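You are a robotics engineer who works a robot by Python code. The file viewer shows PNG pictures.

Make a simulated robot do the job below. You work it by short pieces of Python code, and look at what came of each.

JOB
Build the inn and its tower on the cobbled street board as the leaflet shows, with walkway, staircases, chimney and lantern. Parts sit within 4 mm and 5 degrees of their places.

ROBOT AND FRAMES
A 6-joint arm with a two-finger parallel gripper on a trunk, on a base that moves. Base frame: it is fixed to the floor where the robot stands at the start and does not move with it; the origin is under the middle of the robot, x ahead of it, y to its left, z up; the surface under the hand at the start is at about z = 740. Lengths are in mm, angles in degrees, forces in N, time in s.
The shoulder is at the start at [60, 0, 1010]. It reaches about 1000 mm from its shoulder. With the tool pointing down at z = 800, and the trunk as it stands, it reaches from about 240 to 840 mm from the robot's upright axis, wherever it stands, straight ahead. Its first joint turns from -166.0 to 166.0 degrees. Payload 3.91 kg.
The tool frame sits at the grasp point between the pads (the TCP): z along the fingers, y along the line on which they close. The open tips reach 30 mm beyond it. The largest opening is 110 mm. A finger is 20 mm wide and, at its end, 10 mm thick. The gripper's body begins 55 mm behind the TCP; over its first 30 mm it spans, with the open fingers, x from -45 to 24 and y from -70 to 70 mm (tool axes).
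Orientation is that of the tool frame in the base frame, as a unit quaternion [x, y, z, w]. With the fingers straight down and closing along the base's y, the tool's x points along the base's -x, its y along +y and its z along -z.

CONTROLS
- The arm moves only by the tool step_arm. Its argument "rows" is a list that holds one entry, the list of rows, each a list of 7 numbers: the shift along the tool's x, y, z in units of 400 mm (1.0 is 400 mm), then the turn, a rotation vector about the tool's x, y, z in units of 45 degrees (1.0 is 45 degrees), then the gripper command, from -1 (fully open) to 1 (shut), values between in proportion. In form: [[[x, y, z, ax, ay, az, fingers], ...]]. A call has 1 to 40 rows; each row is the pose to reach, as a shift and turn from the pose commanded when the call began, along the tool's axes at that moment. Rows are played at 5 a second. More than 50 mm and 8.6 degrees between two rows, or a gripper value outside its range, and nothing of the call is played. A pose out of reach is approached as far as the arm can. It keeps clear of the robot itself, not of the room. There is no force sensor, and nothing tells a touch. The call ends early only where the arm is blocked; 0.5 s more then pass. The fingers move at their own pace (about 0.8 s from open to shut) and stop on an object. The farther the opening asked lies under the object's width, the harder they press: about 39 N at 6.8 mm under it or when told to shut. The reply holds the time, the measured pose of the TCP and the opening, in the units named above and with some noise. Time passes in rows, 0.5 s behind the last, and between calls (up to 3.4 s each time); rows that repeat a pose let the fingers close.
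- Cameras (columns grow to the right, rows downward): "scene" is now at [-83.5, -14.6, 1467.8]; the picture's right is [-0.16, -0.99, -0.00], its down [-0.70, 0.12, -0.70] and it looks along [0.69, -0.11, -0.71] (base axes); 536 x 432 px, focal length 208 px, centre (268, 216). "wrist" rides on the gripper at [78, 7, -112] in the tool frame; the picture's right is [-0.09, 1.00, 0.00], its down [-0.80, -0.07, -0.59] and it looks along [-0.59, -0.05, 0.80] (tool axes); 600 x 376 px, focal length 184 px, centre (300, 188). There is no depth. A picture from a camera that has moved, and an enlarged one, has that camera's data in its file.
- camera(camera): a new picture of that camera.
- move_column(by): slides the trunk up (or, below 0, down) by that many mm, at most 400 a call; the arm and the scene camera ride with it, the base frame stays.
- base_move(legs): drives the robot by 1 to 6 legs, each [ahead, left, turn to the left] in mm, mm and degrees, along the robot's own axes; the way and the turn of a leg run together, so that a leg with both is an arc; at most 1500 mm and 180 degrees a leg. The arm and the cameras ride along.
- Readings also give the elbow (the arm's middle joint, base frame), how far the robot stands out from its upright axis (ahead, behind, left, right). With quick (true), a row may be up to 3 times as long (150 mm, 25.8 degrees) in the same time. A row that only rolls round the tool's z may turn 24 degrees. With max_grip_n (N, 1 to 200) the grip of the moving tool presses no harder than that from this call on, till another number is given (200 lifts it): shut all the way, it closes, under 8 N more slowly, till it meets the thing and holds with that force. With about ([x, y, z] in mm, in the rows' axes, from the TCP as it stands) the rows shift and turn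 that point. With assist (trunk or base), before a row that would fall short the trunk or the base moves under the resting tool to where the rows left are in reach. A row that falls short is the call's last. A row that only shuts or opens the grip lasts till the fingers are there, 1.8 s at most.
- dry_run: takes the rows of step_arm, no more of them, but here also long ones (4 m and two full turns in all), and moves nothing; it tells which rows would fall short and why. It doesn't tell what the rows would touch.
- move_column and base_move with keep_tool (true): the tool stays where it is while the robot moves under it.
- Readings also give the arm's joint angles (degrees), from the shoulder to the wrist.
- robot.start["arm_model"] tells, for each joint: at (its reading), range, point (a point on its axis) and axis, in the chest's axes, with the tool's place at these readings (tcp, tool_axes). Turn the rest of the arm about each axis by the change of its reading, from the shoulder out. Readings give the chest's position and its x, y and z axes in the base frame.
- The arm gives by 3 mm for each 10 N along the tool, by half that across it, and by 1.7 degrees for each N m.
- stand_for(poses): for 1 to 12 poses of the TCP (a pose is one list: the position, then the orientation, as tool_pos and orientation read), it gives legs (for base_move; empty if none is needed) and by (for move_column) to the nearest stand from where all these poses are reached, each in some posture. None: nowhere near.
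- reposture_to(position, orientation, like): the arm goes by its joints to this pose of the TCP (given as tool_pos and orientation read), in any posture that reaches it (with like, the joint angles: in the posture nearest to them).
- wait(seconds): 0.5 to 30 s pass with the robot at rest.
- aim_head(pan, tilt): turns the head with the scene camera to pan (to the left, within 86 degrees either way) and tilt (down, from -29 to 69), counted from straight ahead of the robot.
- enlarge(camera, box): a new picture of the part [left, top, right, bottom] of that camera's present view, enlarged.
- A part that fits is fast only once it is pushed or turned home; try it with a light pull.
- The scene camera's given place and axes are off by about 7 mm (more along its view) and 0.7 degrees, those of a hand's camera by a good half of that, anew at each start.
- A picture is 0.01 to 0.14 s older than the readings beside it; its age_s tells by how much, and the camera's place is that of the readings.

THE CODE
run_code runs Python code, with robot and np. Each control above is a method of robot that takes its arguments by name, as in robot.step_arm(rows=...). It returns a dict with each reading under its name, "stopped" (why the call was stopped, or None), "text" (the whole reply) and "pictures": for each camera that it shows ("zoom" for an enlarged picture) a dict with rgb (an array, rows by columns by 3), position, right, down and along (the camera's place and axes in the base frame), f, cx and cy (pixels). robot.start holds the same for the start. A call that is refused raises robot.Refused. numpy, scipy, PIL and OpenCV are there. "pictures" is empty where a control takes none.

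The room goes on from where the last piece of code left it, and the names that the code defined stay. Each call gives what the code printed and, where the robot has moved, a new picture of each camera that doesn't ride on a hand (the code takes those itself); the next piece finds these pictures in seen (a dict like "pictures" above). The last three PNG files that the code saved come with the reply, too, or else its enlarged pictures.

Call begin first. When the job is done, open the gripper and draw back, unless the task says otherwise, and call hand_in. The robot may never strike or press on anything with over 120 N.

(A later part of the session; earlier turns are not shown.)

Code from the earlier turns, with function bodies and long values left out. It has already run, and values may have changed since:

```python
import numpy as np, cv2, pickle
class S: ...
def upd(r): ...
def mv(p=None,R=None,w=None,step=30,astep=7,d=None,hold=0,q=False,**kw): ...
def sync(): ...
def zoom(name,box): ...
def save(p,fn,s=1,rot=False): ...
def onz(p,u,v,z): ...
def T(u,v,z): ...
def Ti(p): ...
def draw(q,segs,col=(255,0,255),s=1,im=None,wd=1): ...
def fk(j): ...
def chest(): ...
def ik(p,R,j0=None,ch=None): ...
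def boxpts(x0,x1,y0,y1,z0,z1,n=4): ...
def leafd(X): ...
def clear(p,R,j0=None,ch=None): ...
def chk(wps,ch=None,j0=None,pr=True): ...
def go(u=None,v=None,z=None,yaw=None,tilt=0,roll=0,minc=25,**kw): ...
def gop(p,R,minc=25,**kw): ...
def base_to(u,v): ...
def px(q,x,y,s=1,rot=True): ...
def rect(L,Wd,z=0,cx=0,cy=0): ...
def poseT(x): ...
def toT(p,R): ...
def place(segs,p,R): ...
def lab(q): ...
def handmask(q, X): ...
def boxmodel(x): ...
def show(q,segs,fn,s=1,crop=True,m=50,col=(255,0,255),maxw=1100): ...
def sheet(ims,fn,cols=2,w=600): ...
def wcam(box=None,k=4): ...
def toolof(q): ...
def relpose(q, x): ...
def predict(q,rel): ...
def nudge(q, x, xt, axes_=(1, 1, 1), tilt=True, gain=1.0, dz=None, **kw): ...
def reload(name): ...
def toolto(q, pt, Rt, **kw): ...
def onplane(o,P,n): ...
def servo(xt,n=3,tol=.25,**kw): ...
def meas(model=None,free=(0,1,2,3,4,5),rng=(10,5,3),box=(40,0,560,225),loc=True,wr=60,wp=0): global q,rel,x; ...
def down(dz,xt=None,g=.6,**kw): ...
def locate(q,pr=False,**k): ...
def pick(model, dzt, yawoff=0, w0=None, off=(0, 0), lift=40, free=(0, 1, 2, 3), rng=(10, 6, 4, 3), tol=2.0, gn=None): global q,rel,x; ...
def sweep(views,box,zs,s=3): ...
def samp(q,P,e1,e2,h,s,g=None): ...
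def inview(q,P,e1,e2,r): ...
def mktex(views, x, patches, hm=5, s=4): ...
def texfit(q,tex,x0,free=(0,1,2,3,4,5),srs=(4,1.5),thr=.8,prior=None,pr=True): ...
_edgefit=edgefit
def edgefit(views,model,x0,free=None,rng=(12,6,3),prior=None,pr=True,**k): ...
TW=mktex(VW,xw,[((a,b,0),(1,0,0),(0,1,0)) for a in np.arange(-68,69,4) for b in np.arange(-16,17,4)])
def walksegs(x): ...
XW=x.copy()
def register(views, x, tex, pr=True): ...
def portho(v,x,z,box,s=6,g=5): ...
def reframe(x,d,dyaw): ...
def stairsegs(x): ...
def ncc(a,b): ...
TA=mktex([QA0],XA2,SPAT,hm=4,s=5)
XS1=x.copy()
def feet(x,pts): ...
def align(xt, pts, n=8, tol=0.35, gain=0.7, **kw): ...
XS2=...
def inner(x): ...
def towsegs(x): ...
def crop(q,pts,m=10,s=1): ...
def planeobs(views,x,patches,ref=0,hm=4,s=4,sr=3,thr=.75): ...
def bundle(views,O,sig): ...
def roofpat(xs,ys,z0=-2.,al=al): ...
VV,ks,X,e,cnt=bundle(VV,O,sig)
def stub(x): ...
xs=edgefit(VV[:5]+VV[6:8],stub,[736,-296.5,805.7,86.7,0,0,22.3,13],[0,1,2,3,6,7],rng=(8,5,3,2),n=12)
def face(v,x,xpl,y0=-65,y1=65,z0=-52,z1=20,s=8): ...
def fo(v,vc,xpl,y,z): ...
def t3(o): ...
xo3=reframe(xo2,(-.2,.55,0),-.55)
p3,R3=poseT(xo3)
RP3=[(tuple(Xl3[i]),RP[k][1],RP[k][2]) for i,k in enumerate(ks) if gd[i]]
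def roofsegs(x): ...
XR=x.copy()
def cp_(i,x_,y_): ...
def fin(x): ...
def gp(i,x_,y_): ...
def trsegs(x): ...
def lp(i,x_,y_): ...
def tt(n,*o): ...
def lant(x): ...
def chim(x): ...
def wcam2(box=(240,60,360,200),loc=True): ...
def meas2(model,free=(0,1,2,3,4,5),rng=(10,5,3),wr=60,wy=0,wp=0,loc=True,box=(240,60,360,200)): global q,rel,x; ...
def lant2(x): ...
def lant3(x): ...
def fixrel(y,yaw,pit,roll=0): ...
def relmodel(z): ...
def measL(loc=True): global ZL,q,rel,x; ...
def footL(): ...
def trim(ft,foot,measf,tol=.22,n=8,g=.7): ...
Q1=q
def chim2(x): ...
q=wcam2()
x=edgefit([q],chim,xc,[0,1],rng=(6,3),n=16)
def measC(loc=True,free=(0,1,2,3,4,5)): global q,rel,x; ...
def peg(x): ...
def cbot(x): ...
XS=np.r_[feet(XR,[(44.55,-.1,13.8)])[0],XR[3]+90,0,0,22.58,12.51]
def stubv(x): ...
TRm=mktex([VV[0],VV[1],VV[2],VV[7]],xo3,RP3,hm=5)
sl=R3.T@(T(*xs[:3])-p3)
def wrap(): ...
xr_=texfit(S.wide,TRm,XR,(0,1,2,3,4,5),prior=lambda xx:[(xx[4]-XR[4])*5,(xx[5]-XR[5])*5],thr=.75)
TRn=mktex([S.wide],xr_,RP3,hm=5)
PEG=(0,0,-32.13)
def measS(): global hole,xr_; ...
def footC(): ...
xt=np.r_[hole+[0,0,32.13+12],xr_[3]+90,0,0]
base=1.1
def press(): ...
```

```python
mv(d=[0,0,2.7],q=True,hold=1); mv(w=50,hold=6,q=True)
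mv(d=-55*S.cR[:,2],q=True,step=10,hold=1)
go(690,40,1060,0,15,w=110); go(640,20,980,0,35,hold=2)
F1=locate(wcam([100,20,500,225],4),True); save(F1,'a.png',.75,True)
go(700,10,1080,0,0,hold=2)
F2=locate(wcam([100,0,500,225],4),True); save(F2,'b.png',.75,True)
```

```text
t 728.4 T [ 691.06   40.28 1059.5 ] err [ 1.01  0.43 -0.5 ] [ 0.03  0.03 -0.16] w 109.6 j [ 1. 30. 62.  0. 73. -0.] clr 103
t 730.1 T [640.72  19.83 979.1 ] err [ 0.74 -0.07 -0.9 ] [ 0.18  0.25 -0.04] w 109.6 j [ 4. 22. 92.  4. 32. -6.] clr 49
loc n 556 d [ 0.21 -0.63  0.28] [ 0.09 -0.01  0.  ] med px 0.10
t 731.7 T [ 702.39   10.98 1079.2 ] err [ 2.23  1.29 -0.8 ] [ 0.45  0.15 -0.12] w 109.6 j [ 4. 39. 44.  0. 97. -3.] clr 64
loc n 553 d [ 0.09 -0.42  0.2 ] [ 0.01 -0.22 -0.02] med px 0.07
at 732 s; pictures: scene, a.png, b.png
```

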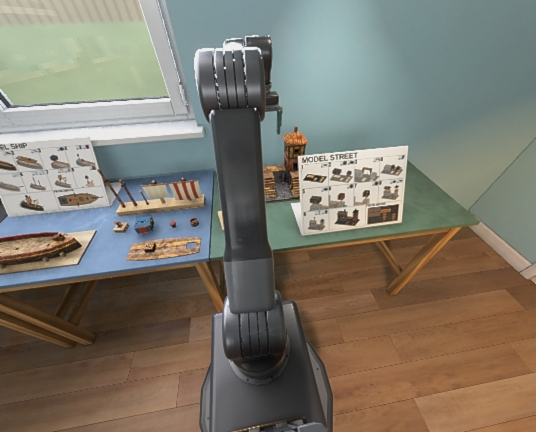

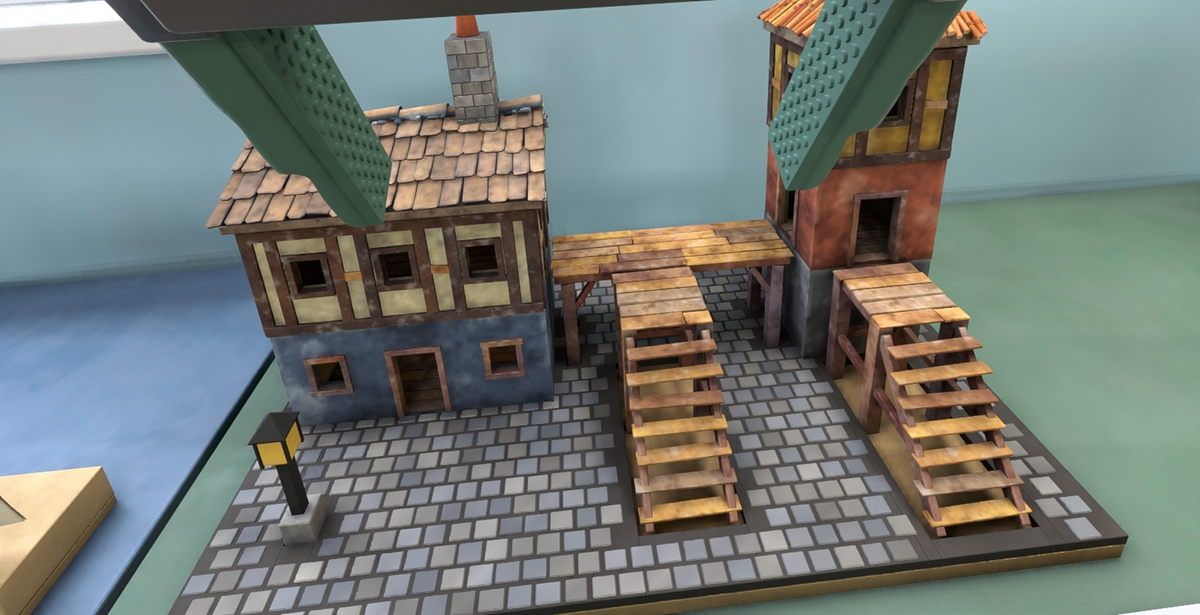

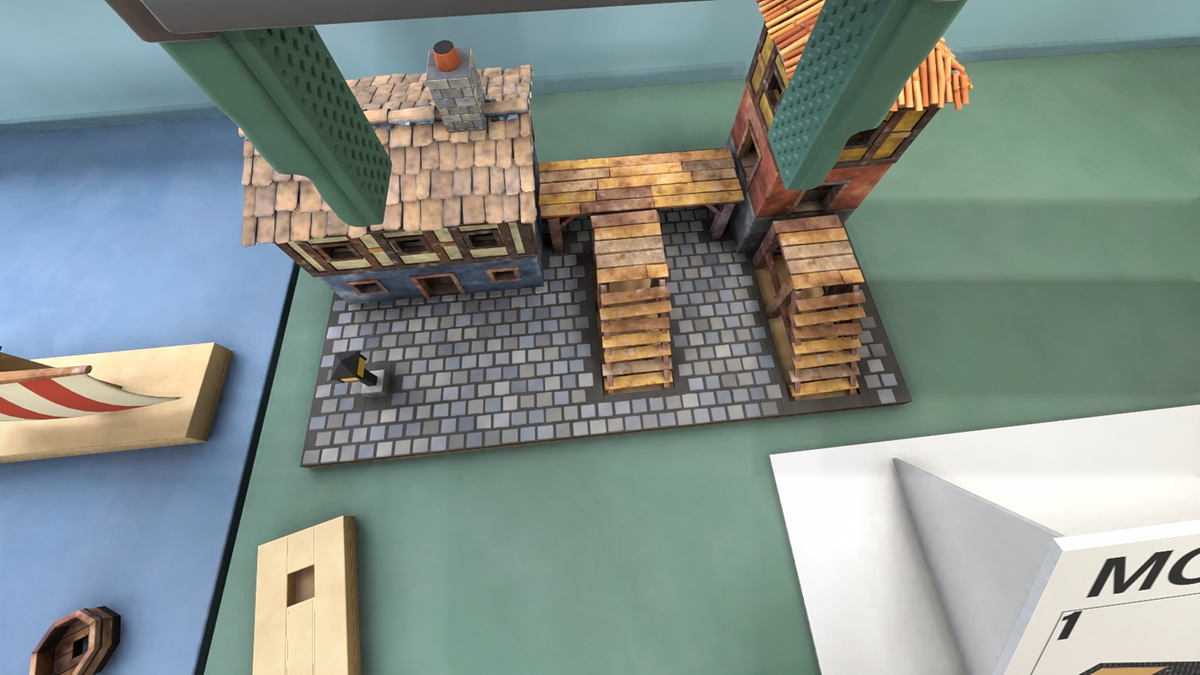

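```python
for n,tex,x0 in [('walk',TW,XW),('st1',TA,XS1),('st2',TA,XS2),('roof',TRm,XR)]:
    try: xx=texfit(F2,tex,x0,(0,1,3),pr=False,thr=.7); print(n,xx[:4],'change',(xx-x0)[:4])
    except Exception as e: print(n,e)
def lant4(x): return place(rect(15.85,15.85)+rect(13.9,13.9,-50.86),*poseT(x[:6]))
print('lantern',_edgefit([F1,F2,Q1],lant4,[714.9,165.3,819.6,-.1,0,0],[0,1,2,3,4,5],rng=(4,2),n=10,pr=False))
print('chimney',_edgefit([F2],chim,x[:7],[0,1,3],rng=(4,2),n=10,pr=False))
print('leaflet corner',Ti(onz(*px(F2,770,454,.75),743)),'was 648,-102; holder',Ti(onz(*px(F2,343,517,.75),762.3)),'was 640.4,174.5')
go(560,60,1080,0); go(430,200,1060,30)
r=upd(robot.move_column(by=120)); sync()
go(250,480,1150,60)
p=zoom('scene',[190,105,350,265]); save(p,'a.png',2)
print(S.last['gripper_width'])
```

```text
walk [823.9  -32.57 824.09  89.51] change [0.05 0.02 0.   0.07]
st1 [774.39 -19.09 824.23  -0.49] change [-0.06 -0.04  0.   -0.02]
st2 [ 758.13 -148.26  823.91   -0.24] change [-0.06 -0.18  0.   -0.16]
roof [823.5  120.42 931.82 -90.19] change [-0.03  0.14  0.    0.11]
lantern [715.14 165.36 819.11   0.3    0.14   0.18]
chimney [823.09  76.13 969.22  -0.49  -0.04  -0.13  21.93]
leaflet corner [ 648.62 -103.65  743.  ] was 648,-102; holder [639.86 174.55 762.3 ] was 640.4,174.5
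t 733.2 T [ 561.44   61.47 1079.7 ] err [ 1.22  1.65 -0.3 ] [ 0.34  0.02 -0.12] w 109.6 j [-2. 19. 73.  0. 88.  2.] clr 75
t 735.6 T [ 431.89  201.85 1060.7 ] err [1.62 2.09 0.7 ] [-0.15  0.07 -0.24] w 109.6 j [-27.   4.  93.   0.  83.  -3.] clr 135
t 741.2 T [ 247.82  479.91 1152.6 ] err [-2.14 -0.39  2.6 ] [0.51 0.07 0.18] w 109.6 j [-78.  12.  88.   0.  79.  18.] clr 343
109.6
at 741 s; pictures: scene, a.png
```

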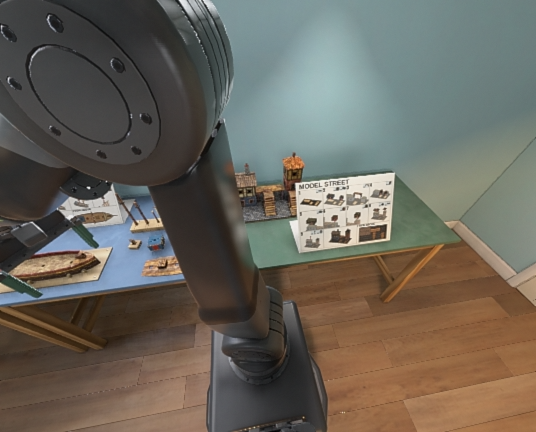

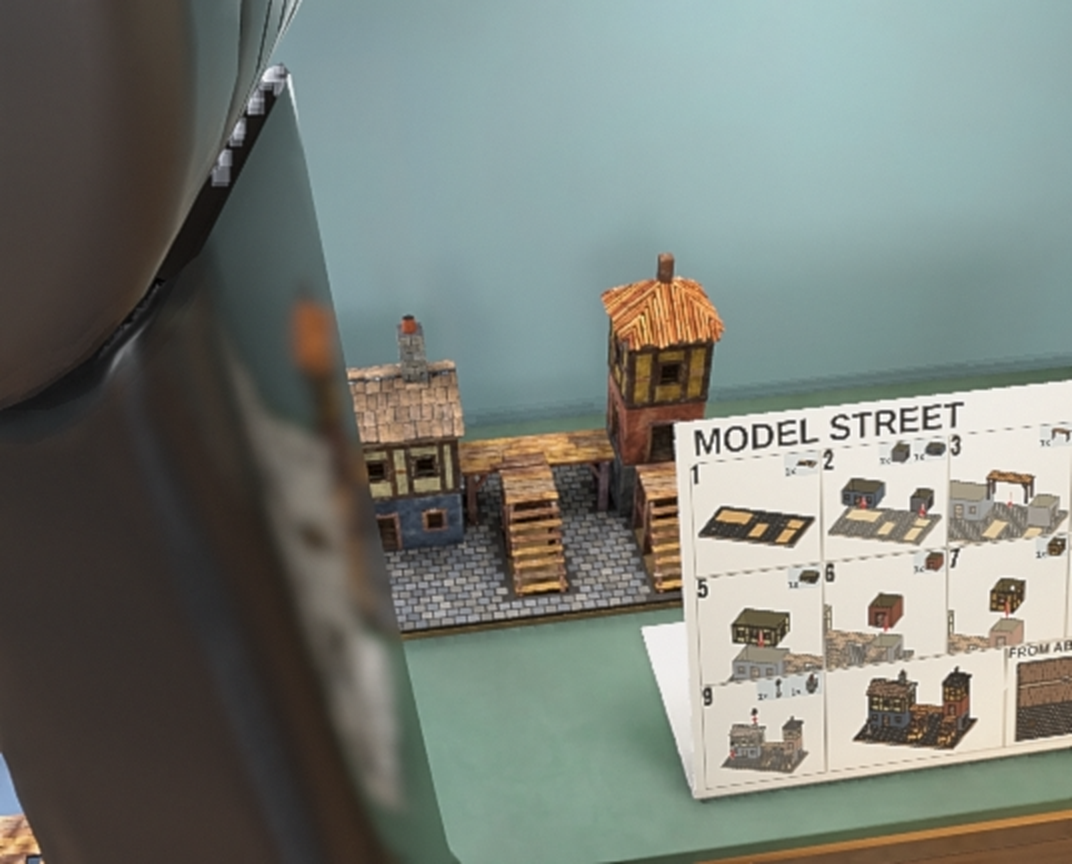

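Request:
hand_in()

```text
Handed in.
```

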